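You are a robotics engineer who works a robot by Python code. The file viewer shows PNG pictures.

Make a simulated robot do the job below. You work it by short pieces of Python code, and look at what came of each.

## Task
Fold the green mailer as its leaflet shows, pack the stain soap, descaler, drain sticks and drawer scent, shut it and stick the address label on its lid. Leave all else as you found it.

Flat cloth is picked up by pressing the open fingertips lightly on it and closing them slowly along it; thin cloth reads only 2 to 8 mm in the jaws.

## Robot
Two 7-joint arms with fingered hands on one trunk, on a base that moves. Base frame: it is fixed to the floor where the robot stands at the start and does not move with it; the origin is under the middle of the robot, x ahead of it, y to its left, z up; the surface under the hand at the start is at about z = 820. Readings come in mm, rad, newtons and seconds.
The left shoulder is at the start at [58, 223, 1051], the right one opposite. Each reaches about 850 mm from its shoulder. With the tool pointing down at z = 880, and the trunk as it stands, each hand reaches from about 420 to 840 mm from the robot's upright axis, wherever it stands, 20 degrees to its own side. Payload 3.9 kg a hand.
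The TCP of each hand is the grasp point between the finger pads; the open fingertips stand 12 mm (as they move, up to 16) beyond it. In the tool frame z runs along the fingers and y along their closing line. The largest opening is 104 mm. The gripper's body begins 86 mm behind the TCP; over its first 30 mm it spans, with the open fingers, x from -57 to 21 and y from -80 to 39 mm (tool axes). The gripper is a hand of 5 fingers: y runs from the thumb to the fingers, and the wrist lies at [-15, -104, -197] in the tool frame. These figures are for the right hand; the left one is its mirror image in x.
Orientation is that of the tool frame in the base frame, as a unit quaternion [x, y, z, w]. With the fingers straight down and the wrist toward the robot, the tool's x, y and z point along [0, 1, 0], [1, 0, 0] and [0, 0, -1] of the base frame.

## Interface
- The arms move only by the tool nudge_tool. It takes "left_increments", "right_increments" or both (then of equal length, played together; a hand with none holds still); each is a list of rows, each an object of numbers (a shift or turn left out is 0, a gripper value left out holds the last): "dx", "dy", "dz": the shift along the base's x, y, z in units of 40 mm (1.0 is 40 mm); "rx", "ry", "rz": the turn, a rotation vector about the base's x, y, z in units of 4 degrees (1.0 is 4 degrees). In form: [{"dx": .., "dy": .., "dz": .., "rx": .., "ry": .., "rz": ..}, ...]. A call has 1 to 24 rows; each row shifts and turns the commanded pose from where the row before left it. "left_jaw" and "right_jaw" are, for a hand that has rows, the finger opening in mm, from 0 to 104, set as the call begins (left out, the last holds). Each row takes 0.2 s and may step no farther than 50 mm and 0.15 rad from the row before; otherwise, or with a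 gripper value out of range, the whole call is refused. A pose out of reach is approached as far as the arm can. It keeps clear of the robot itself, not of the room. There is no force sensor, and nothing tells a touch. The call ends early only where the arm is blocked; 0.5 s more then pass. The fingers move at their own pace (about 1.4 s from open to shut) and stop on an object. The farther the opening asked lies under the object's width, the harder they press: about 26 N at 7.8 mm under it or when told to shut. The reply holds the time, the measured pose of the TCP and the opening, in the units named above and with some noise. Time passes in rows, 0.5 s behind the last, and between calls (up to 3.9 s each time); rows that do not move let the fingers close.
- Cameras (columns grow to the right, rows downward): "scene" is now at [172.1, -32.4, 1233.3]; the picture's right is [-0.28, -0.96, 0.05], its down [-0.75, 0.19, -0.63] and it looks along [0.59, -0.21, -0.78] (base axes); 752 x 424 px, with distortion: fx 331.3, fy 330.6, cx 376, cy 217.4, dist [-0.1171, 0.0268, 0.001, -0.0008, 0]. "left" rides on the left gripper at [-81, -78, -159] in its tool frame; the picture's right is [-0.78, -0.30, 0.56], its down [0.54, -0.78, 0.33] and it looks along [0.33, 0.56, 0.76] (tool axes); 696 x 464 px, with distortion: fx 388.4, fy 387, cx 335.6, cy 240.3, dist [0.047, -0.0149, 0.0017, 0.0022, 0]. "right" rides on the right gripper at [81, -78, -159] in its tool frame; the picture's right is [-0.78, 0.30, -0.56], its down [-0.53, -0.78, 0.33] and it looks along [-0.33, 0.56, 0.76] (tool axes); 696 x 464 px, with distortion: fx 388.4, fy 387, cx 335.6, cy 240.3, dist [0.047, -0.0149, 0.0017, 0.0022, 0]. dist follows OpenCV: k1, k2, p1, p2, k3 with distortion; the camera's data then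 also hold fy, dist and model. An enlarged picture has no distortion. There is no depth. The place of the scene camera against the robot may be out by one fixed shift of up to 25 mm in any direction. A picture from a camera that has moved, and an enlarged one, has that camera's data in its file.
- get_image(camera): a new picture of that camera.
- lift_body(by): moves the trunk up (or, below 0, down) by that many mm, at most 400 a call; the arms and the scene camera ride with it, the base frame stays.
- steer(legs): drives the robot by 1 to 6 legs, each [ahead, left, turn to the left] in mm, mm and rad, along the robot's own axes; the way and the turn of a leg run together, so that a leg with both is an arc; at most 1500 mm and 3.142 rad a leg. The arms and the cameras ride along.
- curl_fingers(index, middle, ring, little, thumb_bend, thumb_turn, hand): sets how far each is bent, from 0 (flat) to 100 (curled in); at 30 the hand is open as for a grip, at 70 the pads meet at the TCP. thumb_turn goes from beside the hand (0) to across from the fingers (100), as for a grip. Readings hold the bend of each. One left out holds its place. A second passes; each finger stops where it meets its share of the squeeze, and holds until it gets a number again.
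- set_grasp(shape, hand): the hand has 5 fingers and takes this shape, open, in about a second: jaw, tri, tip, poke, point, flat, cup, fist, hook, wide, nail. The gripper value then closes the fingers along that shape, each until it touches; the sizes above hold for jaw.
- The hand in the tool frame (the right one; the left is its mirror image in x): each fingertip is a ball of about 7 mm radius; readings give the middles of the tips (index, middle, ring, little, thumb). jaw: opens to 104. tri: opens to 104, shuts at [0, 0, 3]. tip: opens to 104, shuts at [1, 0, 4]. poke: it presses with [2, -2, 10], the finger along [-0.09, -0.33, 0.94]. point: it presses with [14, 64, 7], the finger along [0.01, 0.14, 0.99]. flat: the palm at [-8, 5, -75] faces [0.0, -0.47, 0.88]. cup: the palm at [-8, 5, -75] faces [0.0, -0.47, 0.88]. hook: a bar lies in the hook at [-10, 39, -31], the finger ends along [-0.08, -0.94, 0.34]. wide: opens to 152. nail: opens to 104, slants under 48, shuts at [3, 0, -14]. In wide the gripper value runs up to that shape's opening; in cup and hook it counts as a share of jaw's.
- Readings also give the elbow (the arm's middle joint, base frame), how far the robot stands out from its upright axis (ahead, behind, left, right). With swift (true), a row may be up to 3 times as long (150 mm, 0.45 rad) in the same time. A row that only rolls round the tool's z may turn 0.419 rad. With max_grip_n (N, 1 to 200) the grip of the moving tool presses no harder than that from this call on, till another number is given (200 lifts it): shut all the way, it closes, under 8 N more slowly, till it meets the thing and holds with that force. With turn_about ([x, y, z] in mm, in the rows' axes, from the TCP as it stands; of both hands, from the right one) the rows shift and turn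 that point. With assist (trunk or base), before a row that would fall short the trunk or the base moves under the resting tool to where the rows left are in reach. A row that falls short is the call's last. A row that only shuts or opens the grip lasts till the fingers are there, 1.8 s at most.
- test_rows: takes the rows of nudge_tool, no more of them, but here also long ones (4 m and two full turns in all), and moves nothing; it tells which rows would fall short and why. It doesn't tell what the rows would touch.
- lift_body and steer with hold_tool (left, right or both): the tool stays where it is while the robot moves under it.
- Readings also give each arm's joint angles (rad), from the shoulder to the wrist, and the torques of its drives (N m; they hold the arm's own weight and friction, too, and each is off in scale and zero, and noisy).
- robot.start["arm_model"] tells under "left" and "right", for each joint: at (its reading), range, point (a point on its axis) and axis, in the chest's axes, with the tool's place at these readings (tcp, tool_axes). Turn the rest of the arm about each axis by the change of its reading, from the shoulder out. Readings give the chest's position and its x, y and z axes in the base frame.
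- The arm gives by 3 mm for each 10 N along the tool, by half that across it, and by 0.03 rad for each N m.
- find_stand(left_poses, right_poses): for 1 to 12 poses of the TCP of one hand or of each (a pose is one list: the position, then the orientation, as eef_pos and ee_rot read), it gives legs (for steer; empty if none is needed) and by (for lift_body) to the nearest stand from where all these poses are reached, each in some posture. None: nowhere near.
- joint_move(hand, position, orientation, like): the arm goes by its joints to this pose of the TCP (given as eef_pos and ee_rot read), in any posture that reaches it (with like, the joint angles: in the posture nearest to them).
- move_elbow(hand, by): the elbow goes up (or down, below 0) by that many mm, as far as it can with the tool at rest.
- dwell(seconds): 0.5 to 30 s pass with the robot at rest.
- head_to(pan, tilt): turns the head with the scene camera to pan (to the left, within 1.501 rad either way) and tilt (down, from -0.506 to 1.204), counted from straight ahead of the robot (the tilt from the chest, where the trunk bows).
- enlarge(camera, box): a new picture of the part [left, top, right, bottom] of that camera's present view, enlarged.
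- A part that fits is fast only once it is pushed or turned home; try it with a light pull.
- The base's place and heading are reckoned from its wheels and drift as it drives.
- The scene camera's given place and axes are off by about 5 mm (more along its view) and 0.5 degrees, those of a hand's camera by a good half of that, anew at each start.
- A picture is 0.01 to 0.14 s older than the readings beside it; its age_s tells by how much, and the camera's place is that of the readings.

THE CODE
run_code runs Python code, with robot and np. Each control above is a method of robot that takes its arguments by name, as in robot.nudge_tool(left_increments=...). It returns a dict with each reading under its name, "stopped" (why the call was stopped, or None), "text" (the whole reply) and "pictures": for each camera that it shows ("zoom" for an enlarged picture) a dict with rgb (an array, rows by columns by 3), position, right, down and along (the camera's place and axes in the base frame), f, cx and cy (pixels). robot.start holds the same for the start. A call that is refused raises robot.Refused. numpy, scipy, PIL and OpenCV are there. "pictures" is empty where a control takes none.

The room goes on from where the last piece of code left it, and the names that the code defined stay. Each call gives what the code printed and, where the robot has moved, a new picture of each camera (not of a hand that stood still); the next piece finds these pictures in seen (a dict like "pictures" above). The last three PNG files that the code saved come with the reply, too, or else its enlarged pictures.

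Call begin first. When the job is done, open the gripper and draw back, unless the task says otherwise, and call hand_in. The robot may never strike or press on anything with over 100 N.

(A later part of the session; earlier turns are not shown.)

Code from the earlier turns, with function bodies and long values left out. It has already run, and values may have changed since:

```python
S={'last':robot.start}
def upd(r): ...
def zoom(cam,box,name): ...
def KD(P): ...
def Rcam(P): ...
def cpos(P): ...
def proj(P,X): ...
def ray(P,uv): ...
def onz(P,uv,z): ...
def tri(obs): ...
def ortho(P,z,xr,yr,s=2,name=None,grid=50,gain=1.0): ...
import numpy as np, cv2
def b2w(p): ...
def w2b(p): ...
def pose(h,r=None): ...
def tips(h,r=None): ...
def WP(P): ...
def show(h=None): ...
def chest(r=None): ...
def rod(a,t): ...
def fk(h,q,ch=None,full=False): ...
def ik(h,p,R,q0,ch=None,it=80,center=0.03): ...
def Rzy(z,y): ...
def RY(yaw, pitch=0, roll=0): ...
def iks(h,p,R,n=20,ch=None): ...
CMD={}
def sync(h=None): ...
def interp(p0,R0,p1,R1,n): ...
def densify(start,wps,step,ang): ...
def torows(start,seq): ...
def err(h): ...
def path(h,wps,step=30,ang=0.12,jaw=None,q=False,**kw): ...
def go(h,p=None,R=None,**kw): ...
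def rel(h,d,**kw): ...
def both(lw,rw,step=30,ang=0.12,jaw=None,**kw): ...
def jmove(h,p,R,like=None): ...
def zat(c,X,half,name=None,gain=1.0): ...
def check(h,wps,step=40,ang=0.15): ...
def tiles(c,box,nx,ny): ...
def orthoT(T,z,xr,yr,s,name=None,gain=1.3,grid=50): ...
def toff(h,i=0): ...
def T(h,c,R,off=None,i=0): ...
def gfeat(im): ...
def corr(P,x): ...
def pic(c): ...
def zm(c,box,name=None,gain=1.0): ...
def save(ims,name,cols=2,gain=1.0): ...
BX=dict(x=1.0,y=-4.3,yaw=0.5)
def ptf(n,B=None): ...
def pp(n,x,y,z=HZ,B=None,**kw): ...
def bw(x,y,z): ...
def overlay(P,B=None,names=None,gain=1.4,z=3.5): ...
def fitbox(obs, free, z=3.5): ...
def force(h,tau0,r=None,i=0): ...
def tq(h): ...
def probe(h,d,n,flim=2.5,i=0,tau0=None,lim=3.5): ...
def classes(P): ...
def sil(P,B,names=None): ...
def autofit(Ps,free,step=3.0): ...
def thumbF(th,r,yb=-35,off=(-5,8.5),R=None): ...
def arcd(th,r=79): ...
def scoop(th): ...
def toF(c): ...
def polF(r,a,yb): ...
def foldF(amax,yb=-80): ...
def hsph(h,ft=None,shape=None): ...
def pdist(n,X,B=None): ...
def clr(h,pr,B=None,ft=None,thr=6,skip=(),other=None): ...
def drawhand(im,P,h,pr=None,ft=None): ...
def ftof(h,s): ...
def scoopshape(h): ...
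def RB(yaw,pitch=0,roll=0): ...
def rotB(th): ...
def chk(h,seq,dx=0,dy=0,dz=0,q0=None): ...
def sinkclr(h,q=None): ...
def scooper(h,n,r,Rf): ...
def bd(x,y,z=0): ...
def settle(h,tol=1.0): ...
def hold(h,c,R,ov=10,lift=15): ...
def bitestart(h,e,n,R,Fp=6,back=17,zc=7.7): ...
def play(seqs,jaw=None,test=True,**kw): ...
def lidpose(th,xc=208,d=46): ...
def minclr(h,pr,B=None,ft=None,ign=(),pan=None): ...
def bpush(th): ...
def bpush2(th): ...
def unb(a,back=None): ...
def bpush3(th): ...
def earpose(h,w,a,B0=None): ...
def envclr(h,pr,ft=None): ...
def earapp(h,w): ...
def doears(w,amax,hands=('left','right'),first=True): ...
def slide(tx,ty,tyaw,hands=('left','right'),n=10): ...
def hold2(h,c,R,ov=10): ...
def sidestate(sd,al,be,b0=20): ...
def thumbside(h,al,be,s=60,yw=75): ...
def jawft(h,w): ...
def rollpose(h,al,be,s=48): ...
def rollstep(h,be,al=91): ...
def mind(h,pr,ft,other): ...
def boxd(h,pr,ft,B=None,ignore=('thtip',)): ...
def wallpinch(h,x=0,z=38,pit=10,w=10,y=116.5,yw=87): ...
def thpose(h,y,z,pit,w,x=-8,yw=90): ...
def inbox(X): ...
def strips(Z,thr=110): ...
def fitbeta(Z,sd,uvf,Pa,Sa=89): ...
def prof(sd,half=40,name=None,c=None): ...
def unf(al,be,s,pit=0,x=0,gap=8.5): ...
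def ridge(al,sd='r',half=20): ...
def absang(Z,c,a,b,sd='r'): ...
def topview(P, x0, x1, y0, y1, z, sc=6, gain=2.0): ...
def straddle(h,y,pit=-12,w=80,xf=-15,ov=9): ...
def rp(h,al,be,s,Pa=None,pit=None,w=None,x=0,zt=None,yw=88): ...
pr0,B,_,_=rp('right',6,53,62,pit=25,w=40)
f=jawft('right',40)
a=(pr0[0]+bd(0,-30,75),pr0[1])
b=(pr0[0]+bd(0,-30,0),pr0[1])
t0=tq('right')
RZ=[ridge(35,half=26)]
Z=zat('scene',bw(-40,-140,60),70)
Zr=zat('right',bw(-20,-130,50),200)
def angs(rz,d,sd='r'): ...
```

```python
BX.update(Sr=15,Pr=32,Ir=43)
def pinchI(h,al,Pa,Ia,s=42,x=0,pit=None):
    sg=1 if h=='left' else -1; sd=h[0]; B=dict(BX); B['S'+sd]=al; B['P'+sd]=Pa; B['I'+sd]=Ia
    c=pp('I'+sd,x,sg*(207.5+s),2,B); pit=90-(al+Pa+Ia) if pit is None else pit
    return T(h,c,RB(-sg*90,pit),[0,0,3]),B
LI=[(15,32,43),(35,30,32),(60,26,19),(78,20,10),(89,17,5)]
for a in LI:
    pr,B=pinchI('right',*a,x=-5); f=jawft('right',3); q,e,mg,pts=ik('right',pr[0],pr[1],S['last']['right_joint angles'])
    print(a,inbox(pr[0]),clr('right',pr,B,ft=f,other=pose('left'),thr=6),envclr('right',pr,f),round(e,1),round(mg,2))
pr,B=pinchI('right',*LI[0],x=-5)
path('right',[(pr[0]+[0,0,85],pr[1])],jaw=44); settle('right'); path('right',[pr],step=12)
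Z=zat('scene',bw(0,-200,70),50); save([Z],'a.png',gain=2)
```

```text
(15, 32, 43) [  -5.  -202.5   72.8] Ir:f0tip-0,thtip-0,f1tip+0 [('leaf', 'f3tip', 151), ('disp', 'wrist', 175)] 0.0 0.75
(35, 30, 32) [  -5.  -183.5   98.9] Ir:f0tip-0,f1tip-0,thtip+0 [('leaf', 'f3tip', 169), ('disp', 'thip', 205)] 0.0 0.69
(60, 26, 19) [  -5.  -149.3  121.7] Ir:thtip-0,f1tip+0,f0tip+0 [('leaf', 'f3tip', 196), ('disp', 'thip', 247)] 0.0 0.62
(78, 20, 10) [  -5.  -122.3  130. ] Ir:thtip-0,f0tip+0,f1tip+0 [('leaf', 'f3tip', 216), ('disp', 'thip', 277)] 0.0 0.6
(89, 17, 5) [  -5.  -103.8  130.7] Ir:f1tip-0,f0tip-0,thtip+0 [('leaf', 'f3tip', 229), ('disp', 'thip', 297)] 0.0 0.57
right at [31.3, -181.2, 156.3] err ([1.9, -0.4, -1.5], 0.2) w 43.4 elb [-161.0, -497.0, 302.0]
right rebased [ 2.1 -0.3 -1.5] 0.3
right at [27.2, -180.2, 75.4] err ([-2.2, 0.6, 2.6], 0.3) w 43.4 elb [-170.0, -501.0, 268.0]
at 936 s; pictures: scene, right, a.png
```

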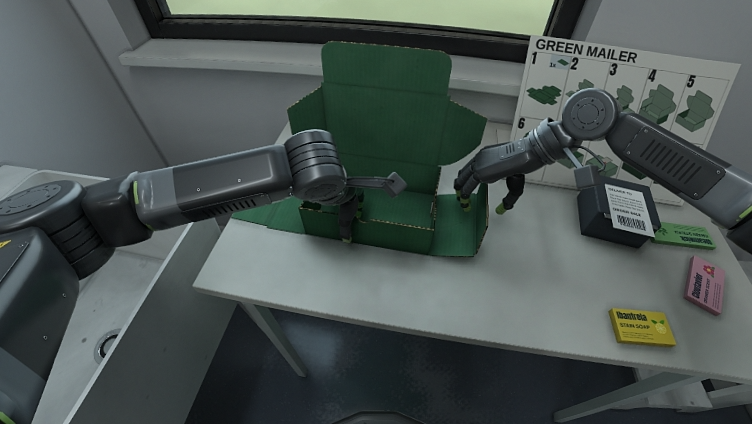

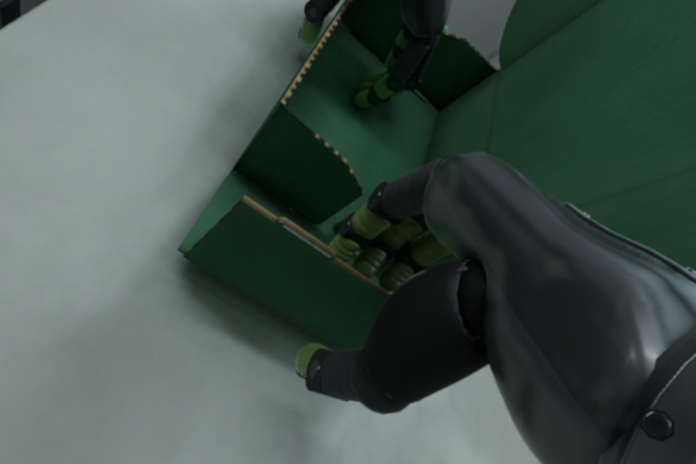

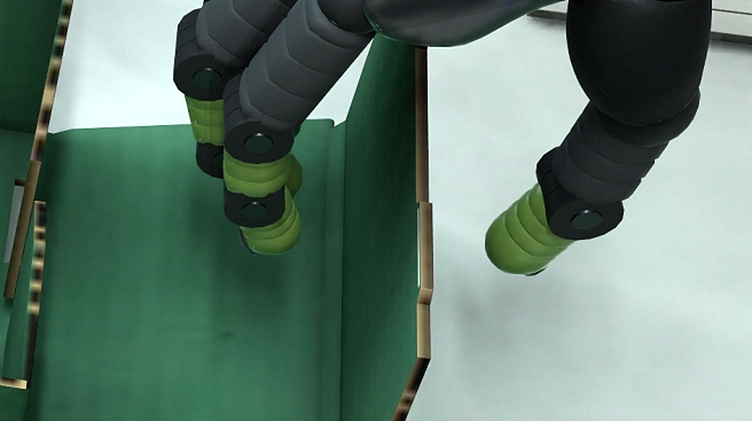

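```python
path('right',[(None,None)]*4,jaw=12); path('right',[(None,None)]*4,jaw=0,max_grip_n=9); print(S['last']['right_fingertips'])
t0=tq('right')
for a,pit in (((35,30,33),-8),((60,27,22),-18),((76,24,16),-23),((88,22,14),-27)):
    pr,B=pinchI('right',*a,x=-5,pit=pit); path('right',[pr],step=7,q=True); print(a,force('right',t0,i=1).round(1),err('right'))
RZ=[ridge(88)]; Z=zat('scene',bw(-40,-110,90),70)
save([RZ[0][0],np.clip(Z['rgb']*2.2,0,255).astype(np.uint8)],'a.png')
```

```text
right at [26.9, -180.4, 75.6] err ([-2.4, 0.4, 2.8], 0.3) w 10.9 elb [-170.0, -501.0, 268.0]
right at [26.9, -180.4, 75.5] err ([-2.4, 0.4, 2.7], 0.2) w 1.0 elb [-170.0, -501.0, 268.0]
[[5.6, 6.1, 3.6], [-11.3, 7.4, 2.1], [-27.6, 4.2, 0.6], [-43.4, 3.7, -11.4], [0.6, -8.1, 3.8]]
(35, 30, 33) [-0.4  0.3 -0.9] ([-1.4, 0.4, 0.1], 0.5)
(60, 27, 22) [-2.   0.3 -3.8] ([-0.4, -0.2, 0.5], 0.4)
(76, 24, 16) [-1.  -0.7 -4.8] ([0.1, 0.3, -0.5], 0.5)
(88, 22, 14) [-1.5 -0.9 -5.4] ([0.0, -0.3, -0.4], 0.5)
at 945 s; pictures: scene, right, a.png
```

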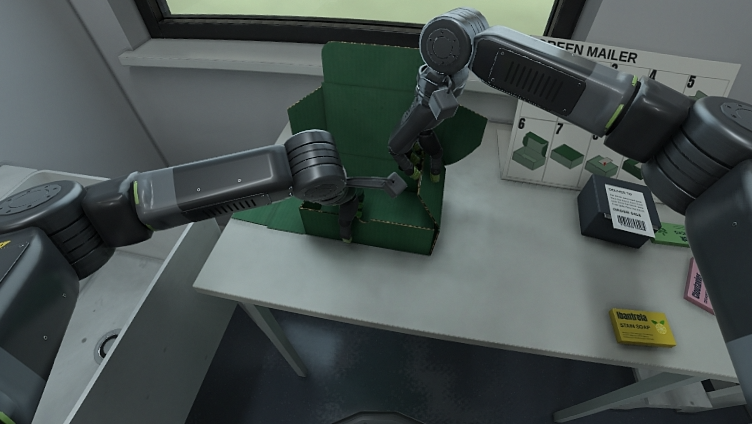

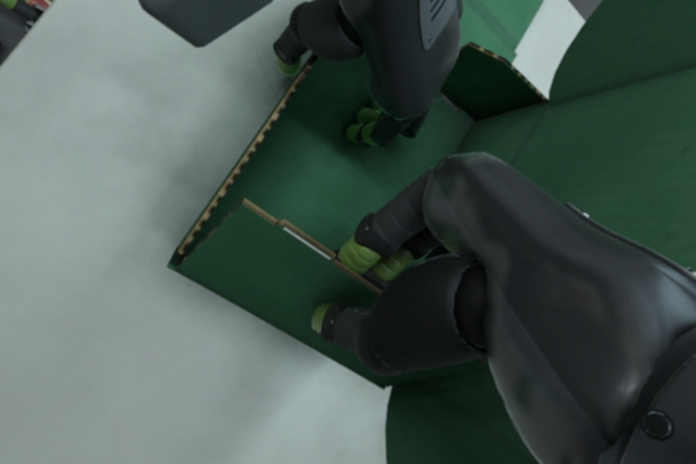

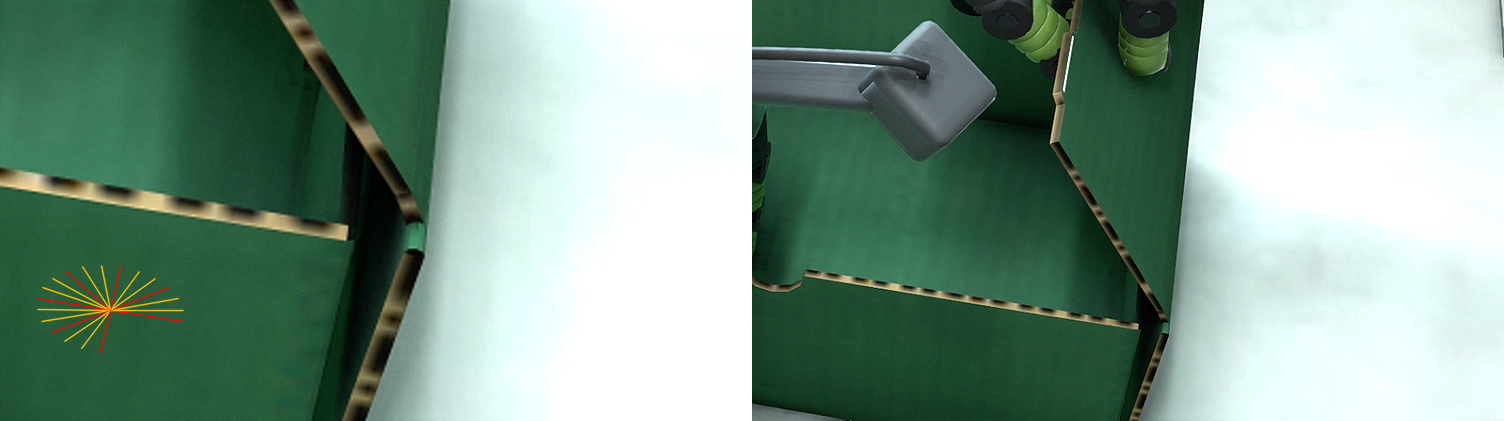

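```python
for a,pit in (((72,28,18),-24),((56,30,22),-18)):
    pr,B=pinchI('right',*a,x=-5,pit=pit); path('right',[pr],step=7,q=True)
path('right',[(None,None)]*4,jaw=44,max_grip_n=200)
p,R=CMD['right']; path('right',[(p+R.apply([0,0,-60]),R)],step=12)
RZ=[ridge(52,half=26)]; Z=zat('scene',bw(-40,-140,70),70)
save([RZ[0][0],np.clip(Z['rgb']*2.2,0,255).astype(np.uint8)],'a.png')
```

```text
right at [29.5, -129.9, 118.8] err ([-0.1, 0.2, 0.7], 0.3) w 43.9 elb [-118.0, -425.0, 311.0]
right at [29.4, -113.0, 176.9] err ([-0.3, -1.4, 1.7], 0.4) w 43.9 elb [-111.0, -404.0, 337.0]
at 952 s; pictures: scene, right, a.png
```

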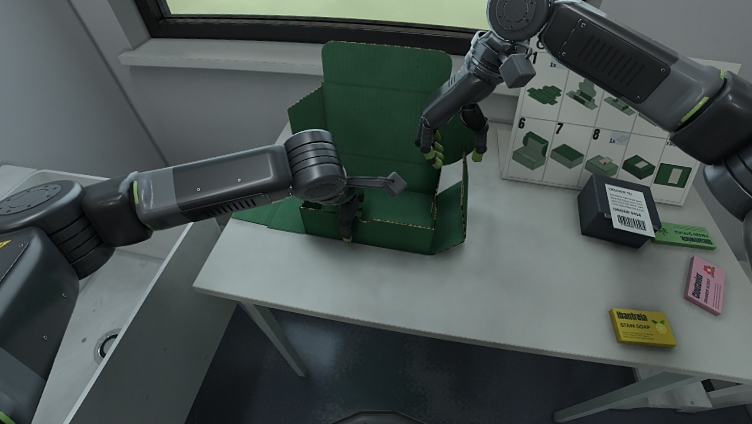

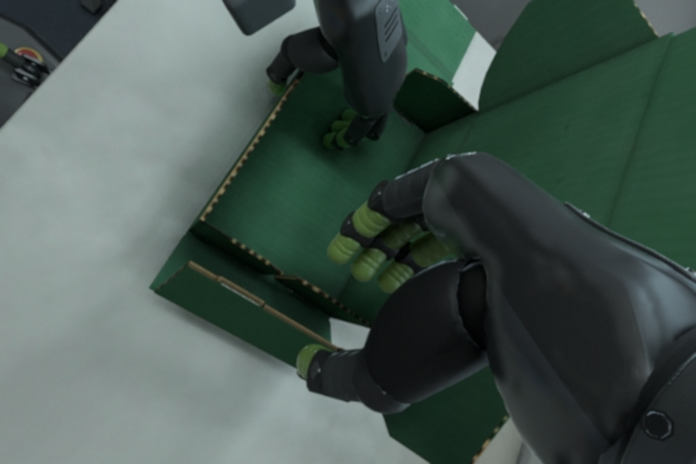

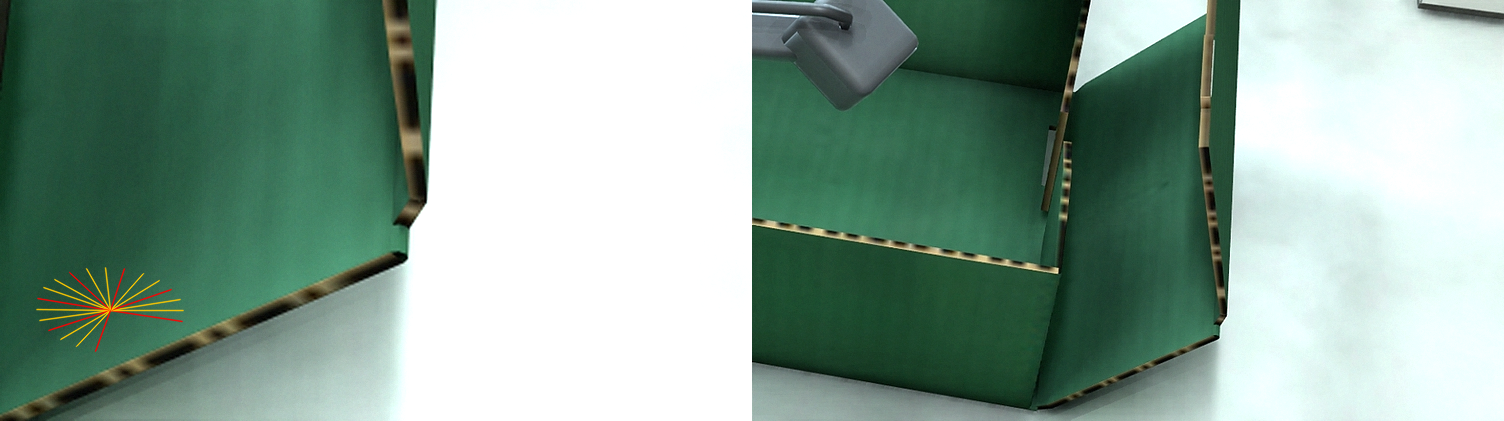

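```python
angs(RZ[0],(((0,418),(401,258)),((401,223),(420,202)),((420,202),(393,0))))
BX.update(Sr=50,Pr=28,Ir=27); f=jawft('right',36)
pr0,B,_,_=rp('right',50,55,15,pit=30,w=36)
a=(pr0[0]+bd(0,-32,85),pr0[1]); b=(pr0[0]+bd(0,-22,2),pr0[1]); m=(CMD['right'][0]+bd(0,-60,15),RB(88,5))
for s_ in densify(CMD['right'],[m,a,b,pr0],25,0.3): print(inbox(s_[0]),clr('right',s_,ft=f),envclr('right',s_,f))
```

```text
[(49.1, 61.5), (74.9, 5.2), (106.0, 42.4)] P 26 I 31
[  -5.  -153.3  180.2]  [('leaf', 'f3tip', 222), ('disp', 'thip', 249)]
[  -5.  -173.3  185.2]  [('leaf', 'f3tip', 214), ('disp', 'thip', 229)]
[  -5.  -193.3  190.2]  [('leaf', 'f3tip', 206), ('disp', 'thip', 210)]
[  -4.4 -213.   176.4]  [('leaf', 'f3tip', 194), ('disp', 'thip', 178)]
[  -3.8 -232.8  162.6]  [('leaf', 'f3tip', 183), ('disp', 'thip', 149)]
[  -3.8 -230.3  141.9]  [('leaf', 'f3tip', 175), ('disp', 'wrist', 135)]
[  -3.8 -227.8  121.1]  [('leaf', 'f3tip', 167), ('disp', 'wrist', 114)]
[  -3.8 -225.3  100.4]  [('leaf', 'f3tip', 159), ('disp', 'wrist', 93)]
[  -3.8 -222.8   79.6]  [('leaf', 'f3tip', 151), ('disp', 'wrist', 73)]
[  -3.8 -200.8   77.6] Ir:f1-3,f0tip-1,f1tip-0 [('leaf', 'f3tip', 158), ('disp', 'wrist', 74)]
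at 952 s; pictures: none, as the robot has not moved
```

```python
path('right',[m,a],jaw=36); path('right',[b],step=15); settle('right'); t0=tq('right')
path('right',[pr0]+[rp('right',al,be,s,pit=pit,w=36)[0] for al,be,s,pit in ((65,56,15,32),(80,57,15,34),(90,60,15,35))],step=6); print(force('right',t0,i=1).round(1))
RZ=[ridge(89)]
path('right',[rp('right',90,75,17,Pa=45,pit=35,w=36)[0]],step=3); 
pr,B,w,pit=rp('right',90,95,20,Pa=58,zt=73); print(w,pit)
path('right',[pr],step=3,jaw=w); print(force('right',t0,i=1).round(1),inbox(tips('right')).tolist())
RZ.append(ridge(89)); Z=zat('scene',bw(-40,-110,90),70)
save([RZ[0][0],RZ[1][0],np.clip(Z['rgb']*2.2,0,255).astype(np.uint8)],'a.png')
```

```text
right at [30.9, -212.1, 164.0] err ([0.5, -1.0, 1.4], 0.6) w 34.2 elb [-222.0, -553.0, 258.0]
right at [30.9, -200.9, 80.1] err ([0.5, 0.2, 0.5], 0.5) w 34.2 elb [-225.0, -538.0, 223.0]
right rebased [0.6 0.  0.9] 0.5
right at [31.9, -108.7, 90.8] err ([1.0, 0.2, -0.6], 0.5) w 35.2 elb [-196.0, -499.0, 201.0]
[-0.6 -3.7  1.3]
right at [31.1, -101.4, 88.2] err ([0.2, 0.7, 0.2], 0.5) w 35.6 elb [-192.0, -496.0, 200.0]
24.405413930909127 28.720676152292786
right at [32.2, -90.7, 87.8] err ([1.0, 0.1, 1.6], 0.4) w 27.1 elb [-181.0, -488.0, 219.0]
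[-1.7 -6.7  1.4] [[-7.4, -95.9, 94.0], [9.0, -93.1, 94.8], [25.3, -100.5, 95.2], [39.8, -105.0, 106.8], [-3.1, -127.9, 76.9]]
at 963 s; pictures: scene, right, a.png
```

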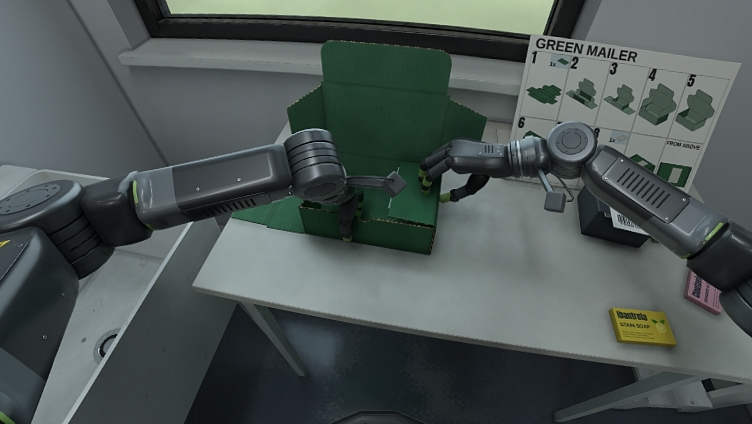

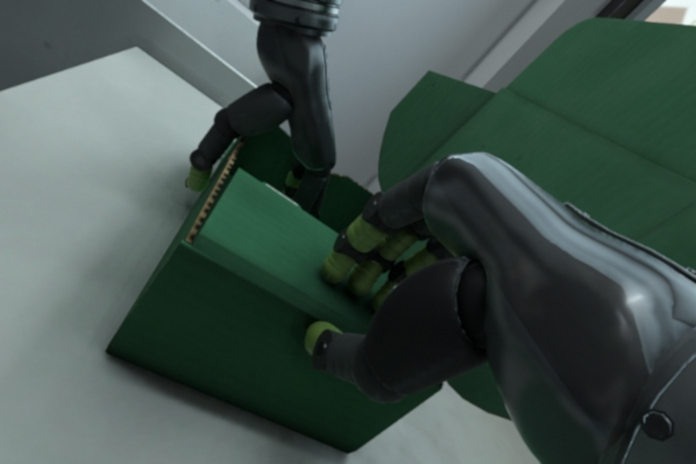

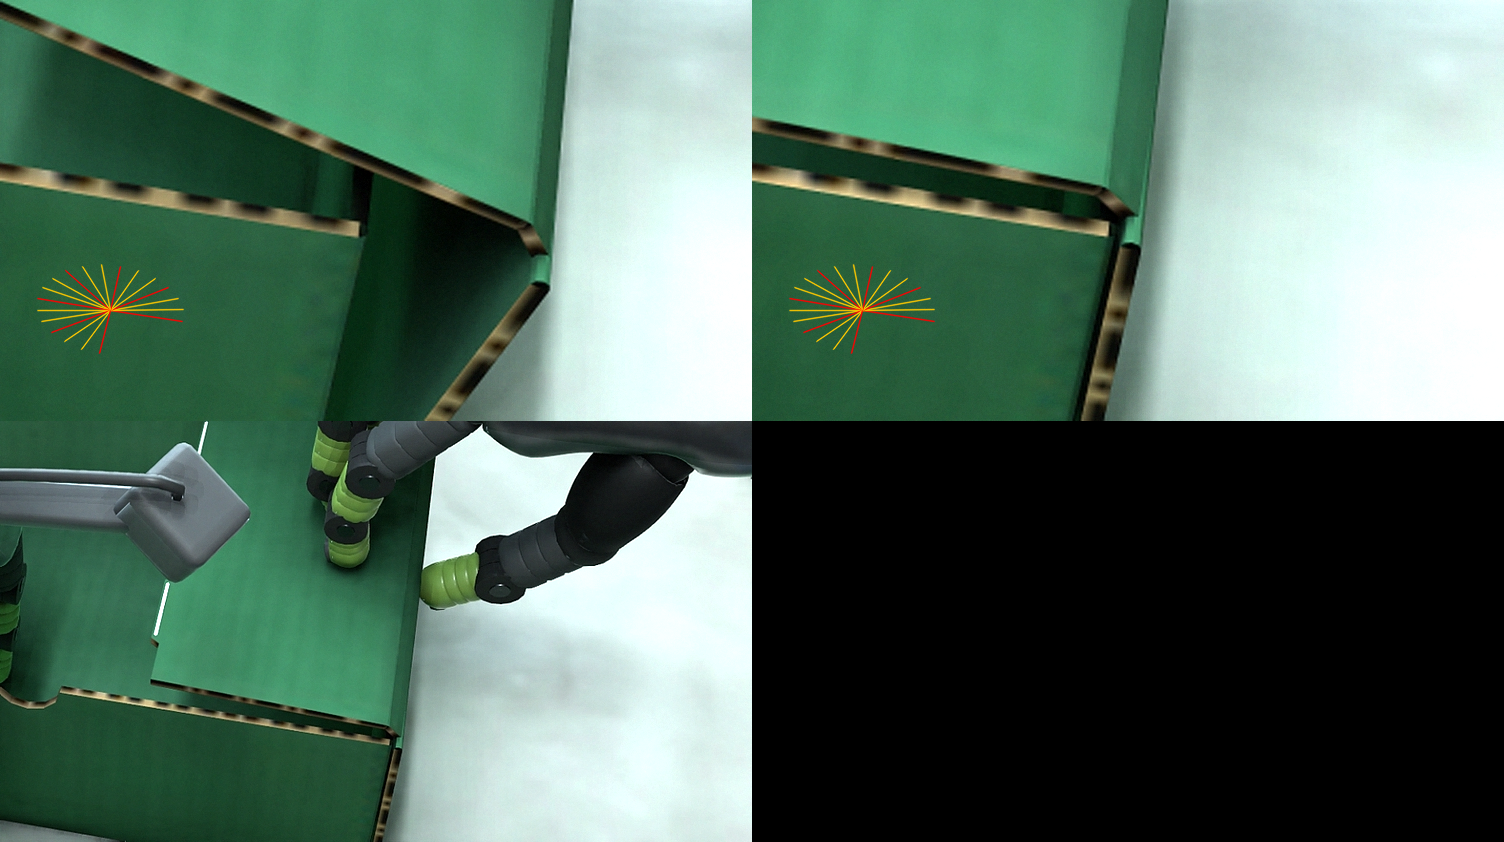

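```python
angs(RZ[1],(((340,418),(378,245)),((377,214),(348,189)),((348,189),(0,124))))
RZ=[]
for be,s,Pa,zt in ((108,18,62,72),(122,19,72,70),(135,21,80,66),(146,24,86,61)):
    pr,B,w,pit=rp('right',90,be,s,Pa=Pa,zt=zt)
    r=path('right',[pr,pr],step=3,ang=0.05,jaw=w,q=True); print(be,round(w,1),round(pit),r['right_grip_width'],force('right',t0,i=1).round(1),inbox(tips('right'))[[0,1,4]].tolist())
    RZ.append(ridge(89))
save([r_[0] for r_ in RZ],'a.png')
```

```text
[(90.5, 35.6), (135.8, 5.8), (177.5, 43.3)] P 45 I 42
108 22.1 24 22.7 [-1.1 -6.7  2.8] [[-8.3, -97.2, 88.8], [9.0, -95.2, 90.6], [-3.3, -128.9, 77.6]]
122 21.7 17 23.9 [-2.2 -7.2  5. ] [[-9.5, -94.1, 85.1], [8.8, -92.7, 85.7], [-3.3, -128.5, 74.0]]
135 21.3 13 20.2 [-2.  -5.7  5.1] [[-9.5, -93.7, 77.2], [7.1, -93.2, 76.6], [-4.7, -128.4, 69.7]]
146 20.6 10 21.7 [-2.4 -3.2  2.4] [[-8.8, -92.9, 69.1], [8.1, -93.3, 69.7], [-4.5, -130.0, 63.4]]
at 967 s; pictures: scene, right, a.png
```

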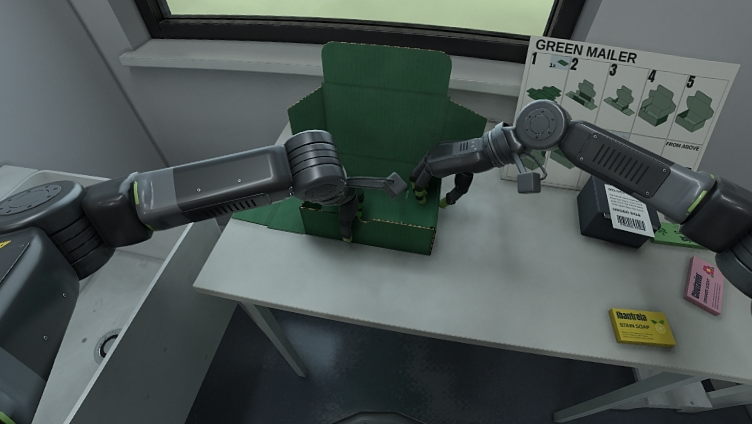

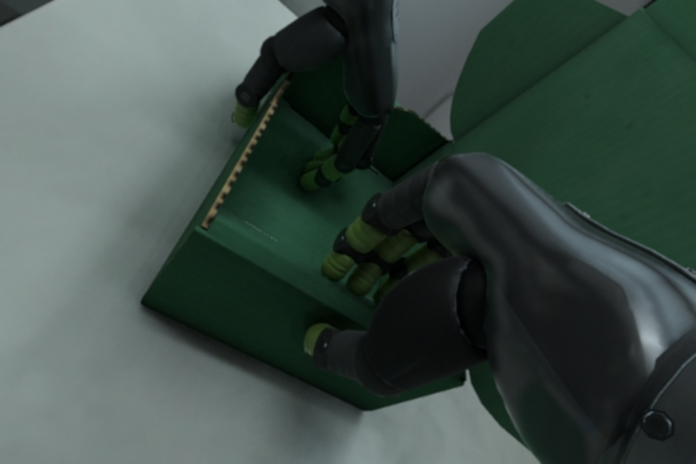

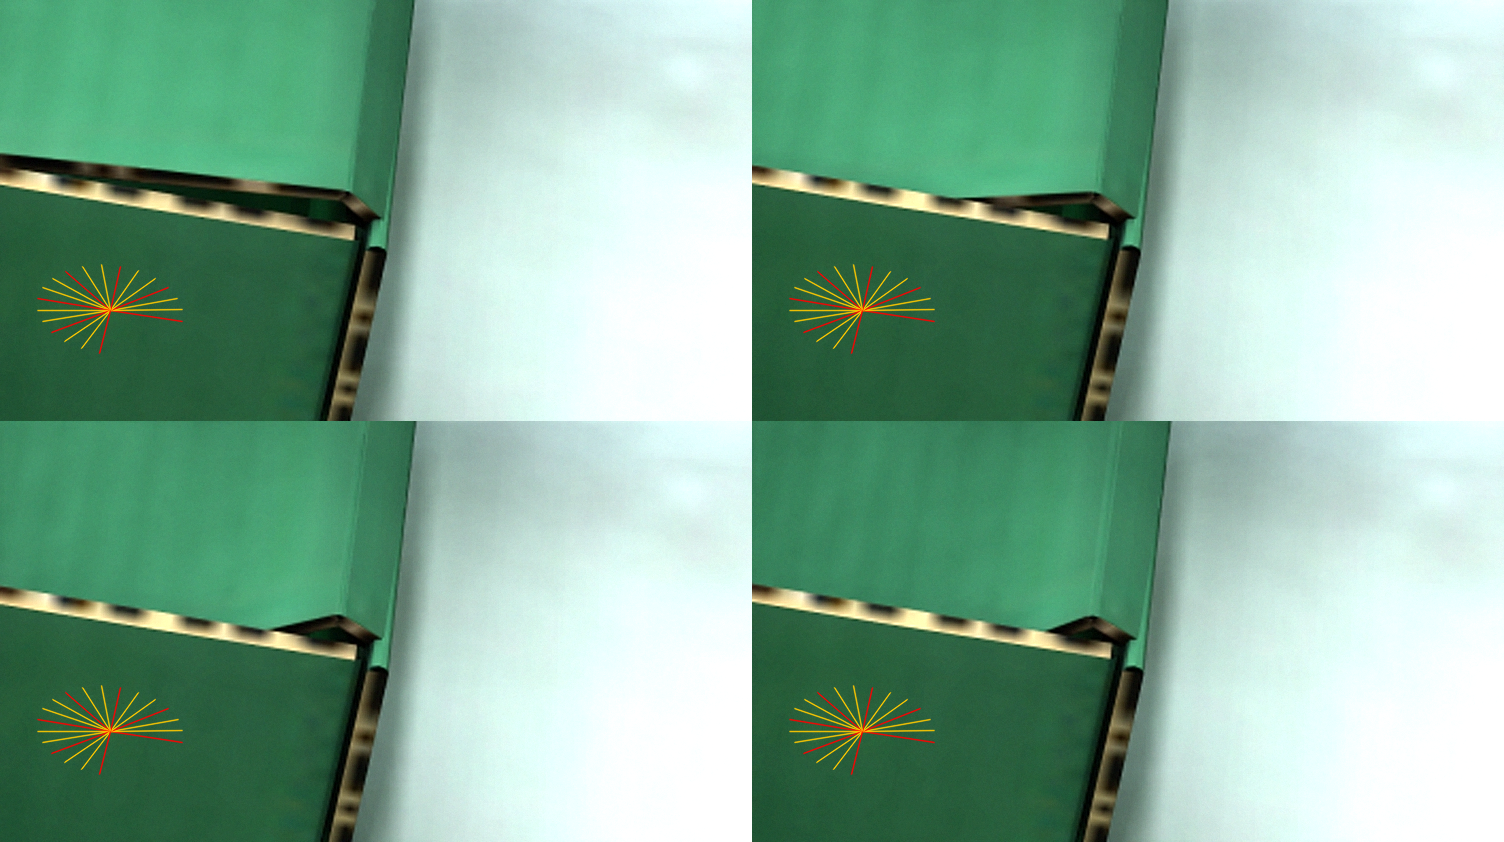

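```python
RZ=[]; Ls=[]
for be,s,Pa,zt in ((156,24,90,60),(165,26,92,58),(173,29,92,55)):
    pr,B,w,pit=rp('right',90,be,s,Pa=Pa,zt=zt)
    r=path('right',[pr,pr,pr],step=3,ang=0.05,jaw=w,q=True); print(be,round(w,1),round(pit),r['right_grip_width'],force('right',t0,i=1).round(1),inbox(tips('right'))[[0,1,4]].tolist())
    RZ.append(ridge(89,half=12)); Ls.append(np.clip(zat('left',bw(-35,-105,8),80)['rgb']*2.5,0,255).astype(np.uint8))
save([x for r_,l in zip(RZ,Ls) for x in (r_[0],l)],'a.png')
```

```text
156 17.2 6 17.1 [-2.7 -6.4  4. ] [[-9.3, -98.5, 67.5], [8.3, -97.3, 67.5], [-3.8, -128.8, 64.2]]
165 14.5 1 15.6 [-3.1 -8.4  3.9] [[-6.2, -104.8, 61.1], [10.6, -103.5, 62.7], [-1.2, -129.8, 62.1]]
173 11.5 -2 13.8 [-4.1 -9.7  5.6] [[-8.9, -106.7, 59.0], [7.8, -105.4, 58.8], [-3.2, -128.6, 60.1]]
at 972 s; pictures: scene, right, a.png
```

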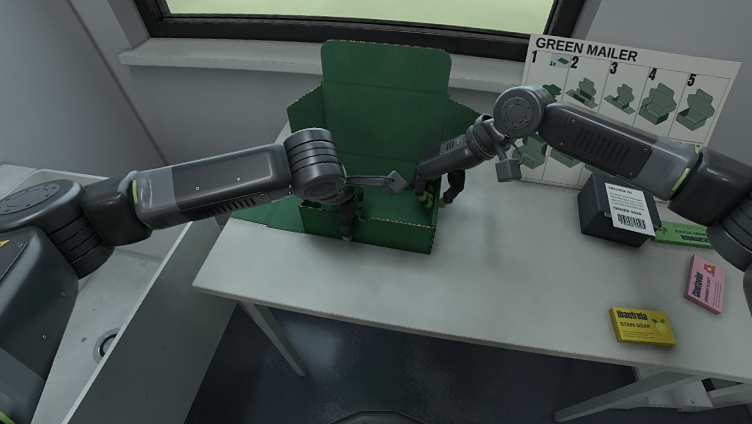

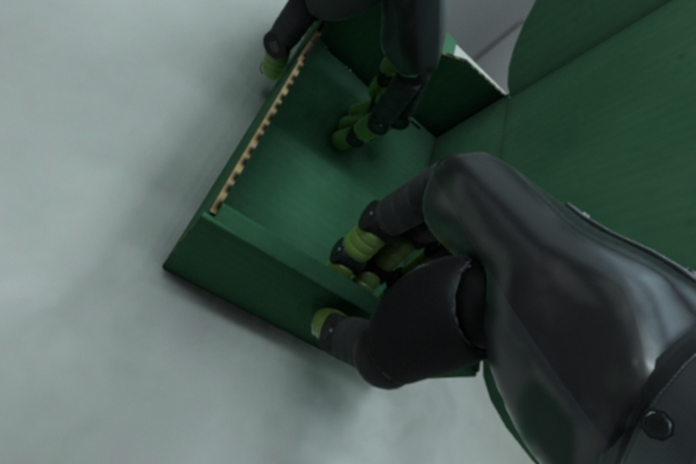

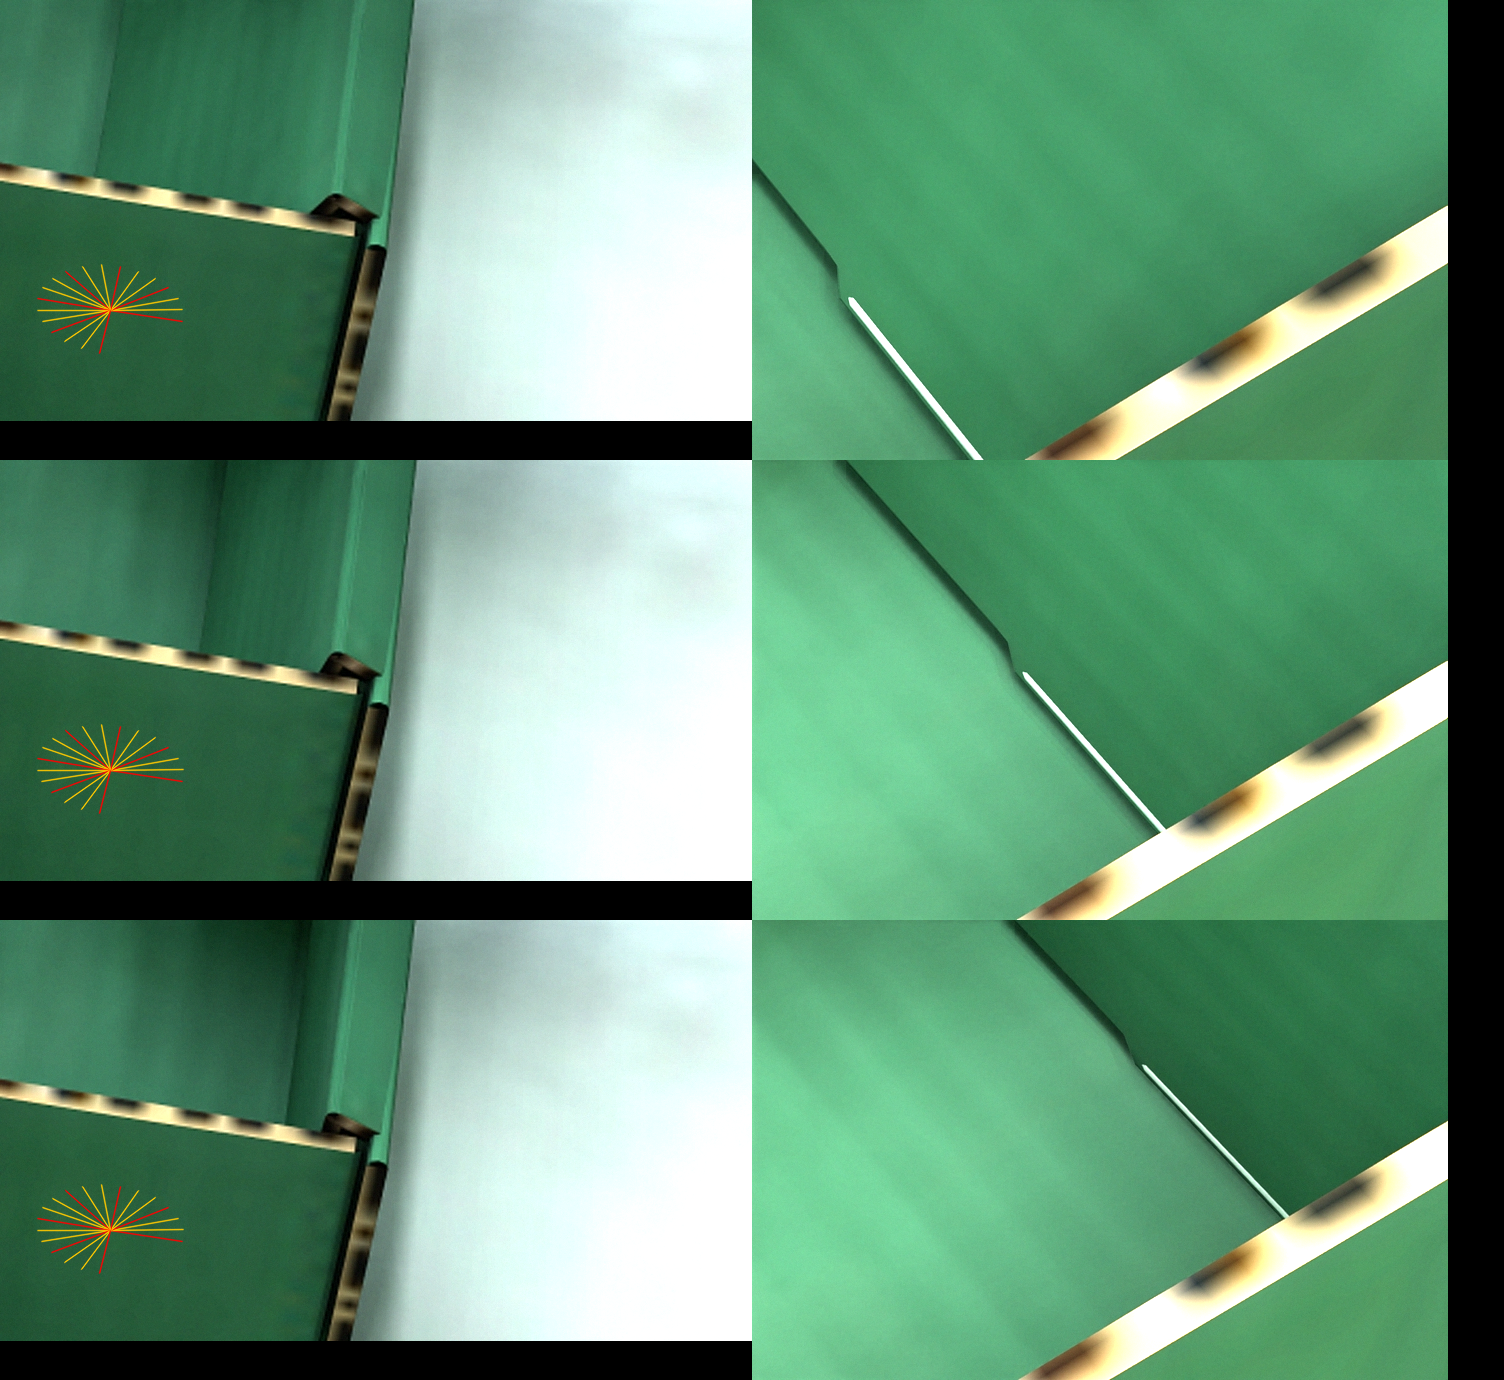

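```python
za=zat('right',bw(-73,-116,82),45)
zb=zat('scene',bw(74,-116,82),24)
Pl_=pic('left')
print(S['last']['left_bend'],inbox(tips('left')).tolist())
save([za,zb,Pl_],'a.png',gain=2.6)
```

```text
[40.0, 40.0, 39.0, 39.0, 49.0, 99.0] [[-14.6, 29.8, 11.1], [-14.6, 46.8, 10.9], [-12.0, 61.5, 13.5], [-9.3, 77.3, 29.6], [-83.9, 31.4, 24.5]]
at 972 s; pictures: a.png
```

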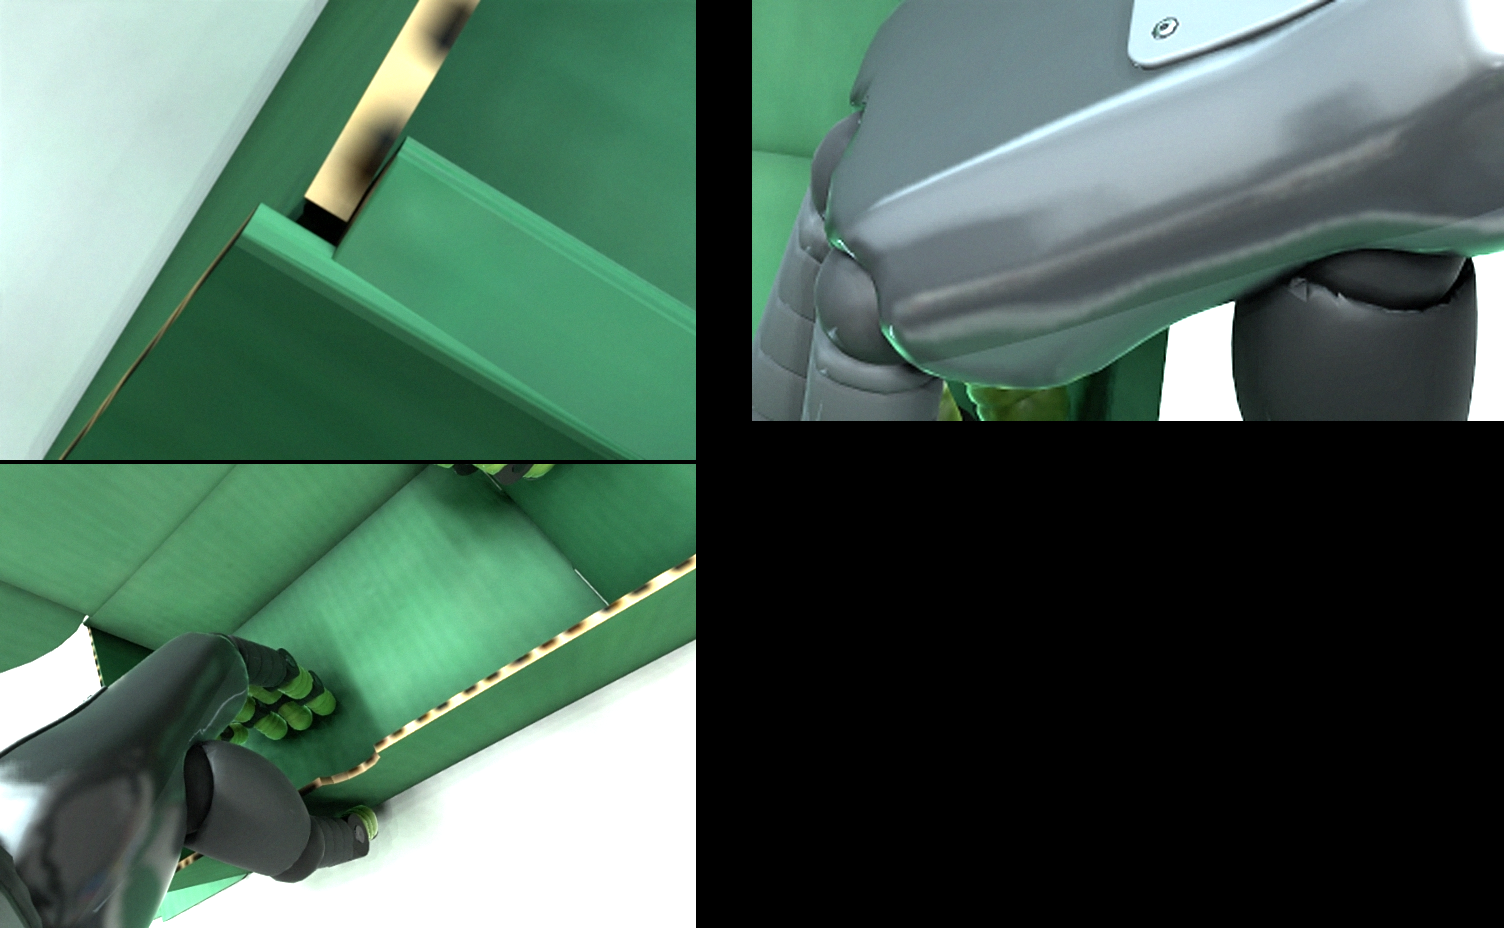

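```python
ims=[]
for b in (50,49):
    r=upd(robot.curl_fingers(thumb_bend=b,hand='left')); print(b,r['left_bend'],inbox(tips('left'))[[0,1,4]].tolist())
    ims+= [np.clip(zat('right',bw(-73,-116,82),45)['rgb']*2.6,0,255).astype(np.uint8),ridge(89,half=12)[0]]
save(ims,'a.png')
```

```text
50 [40.0, 40.0, 39.0, 39.0, 48.0, 99.0] [[-14.2, 29.9, 11.1], [-14.1, 45.6, 10.7], [-93.4, 34.0, 25.3]]
49 [40.0, 40.0, 39.0, 39.0, 48.0, 99.0] [[-15.6, 29.7, 10.7], [-14.8, 46.3, 10.8], [-93.5, 34.0, 25.8]]
at 975 s; pictures: scene, left, a.png
```

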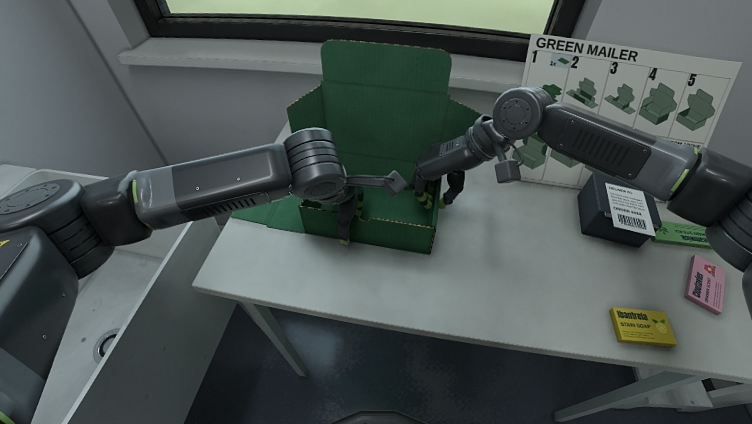

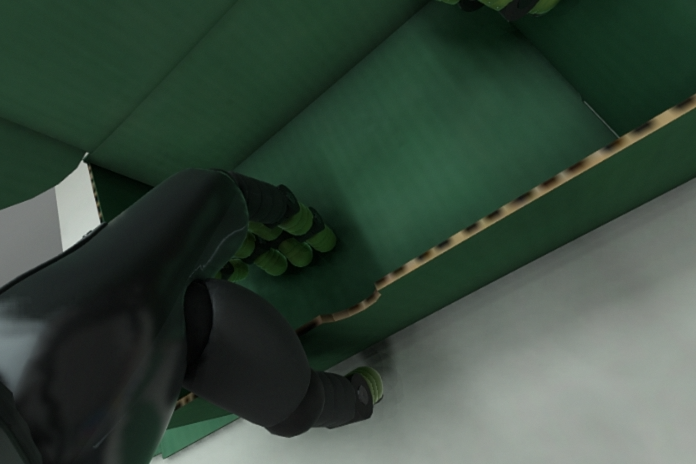

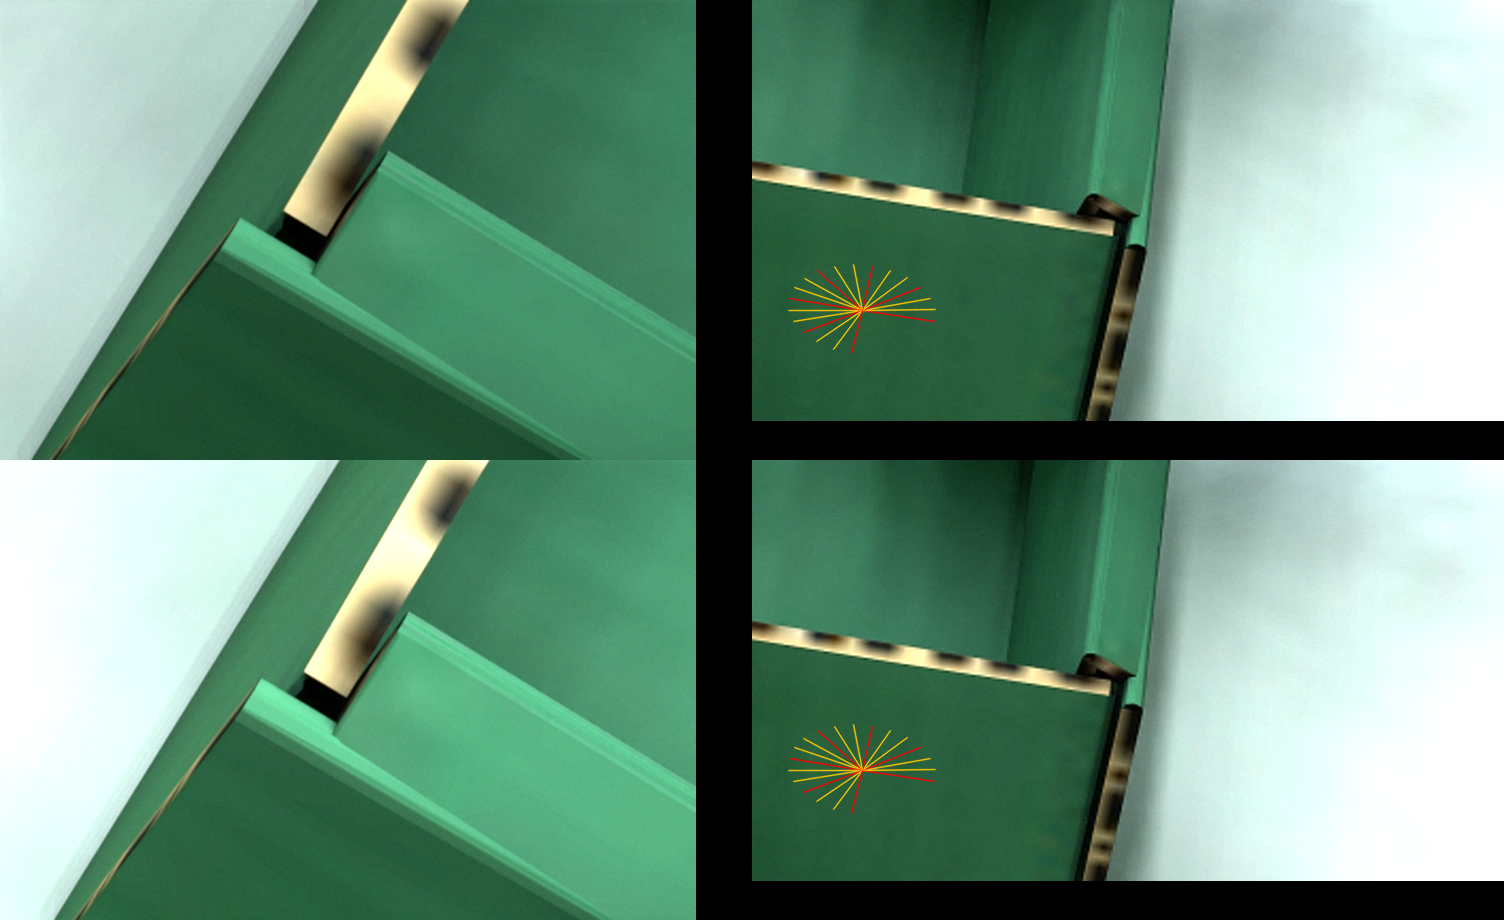

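```python
r=upd(robot.curl_fingers(little=0,hand='right')); print(r['right_fingertips'],r['right_bend'])
def wp(h,z,pit,y=117.3,x=-3,y0=2.0):
    sg=1 if h=='left' else -1
    return T(h,bw(x,sg*y,z),RB(-sg*88,pit),[0,y0,3])
ft=np.array(r['right_fingertips']); y0=(ft[1,1]+ft[0,1])/4+ft[4,1]/2; print('y0',y0,inbox(tips('right')).tolist())
for z,pit in ((48,0),(38,3),(28,7)):
    r=path('right',[wp('right',z,pit,y0=y0)],step=4,q=True); print(z,force('right',t0,i=1).round(1),err('right'),inbox(tips('right'))[[0,1,4]].tolist())
ims=[ridge(89,half=12)[0],np.clip(zat('left',bw(-30,-110,15),110)['rgb']*2.5,0,255).astype(np.uint8),np.clip(zat('scene',bw(-20,-116,82),45)['rgb']*2.5,0,255).astype(np.uint8)]
save(ims,'a.png')
```

```text
[[5.0, 12.2, 4.7], [-10.9, 14.3, 2.8], [-27.7, 11.3, -0.3], [-47.3, 56.9, -18.6], [-0.5, -13.3, 2.9]] [67.0, 65.0, 67.0, 31.0, 65.0, 100.0]
y0 -0.025000000000000355 [[-7.9, -101.7, 54.0], [8.1, -100.2, 55.8], [24.8, -103.7, 59.0], [46.1, -58.2, 75.7], [-3.4, -127.3, 56.7]]
48 [-2.8 -3.5  2.3] ([0.5, 0.4, 1.2], 0.2) [[-7.1, -104.5, 47.5], [8.9, -102.9, 49.4], [-3.4, -129.5, 49.4]]
38 [-2.6 -3.2  0.6] ([0.4, -0.4, -0.3], 0.5) [[-7.3, -105.2, 36.7], [8.7, -103.8, 38.7], [-2.9, -129.2, 36.9]]
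28 [-2.4 -5.1  3.3] ([1.1, 0.4, 1.1], 0.4) [[-6.4, -104.4, 29.0], [9.5, -103.1, 31.1], [-2.2, -128.3, 27.5]]
at 979 s; pictures: scene, right, a.png
```

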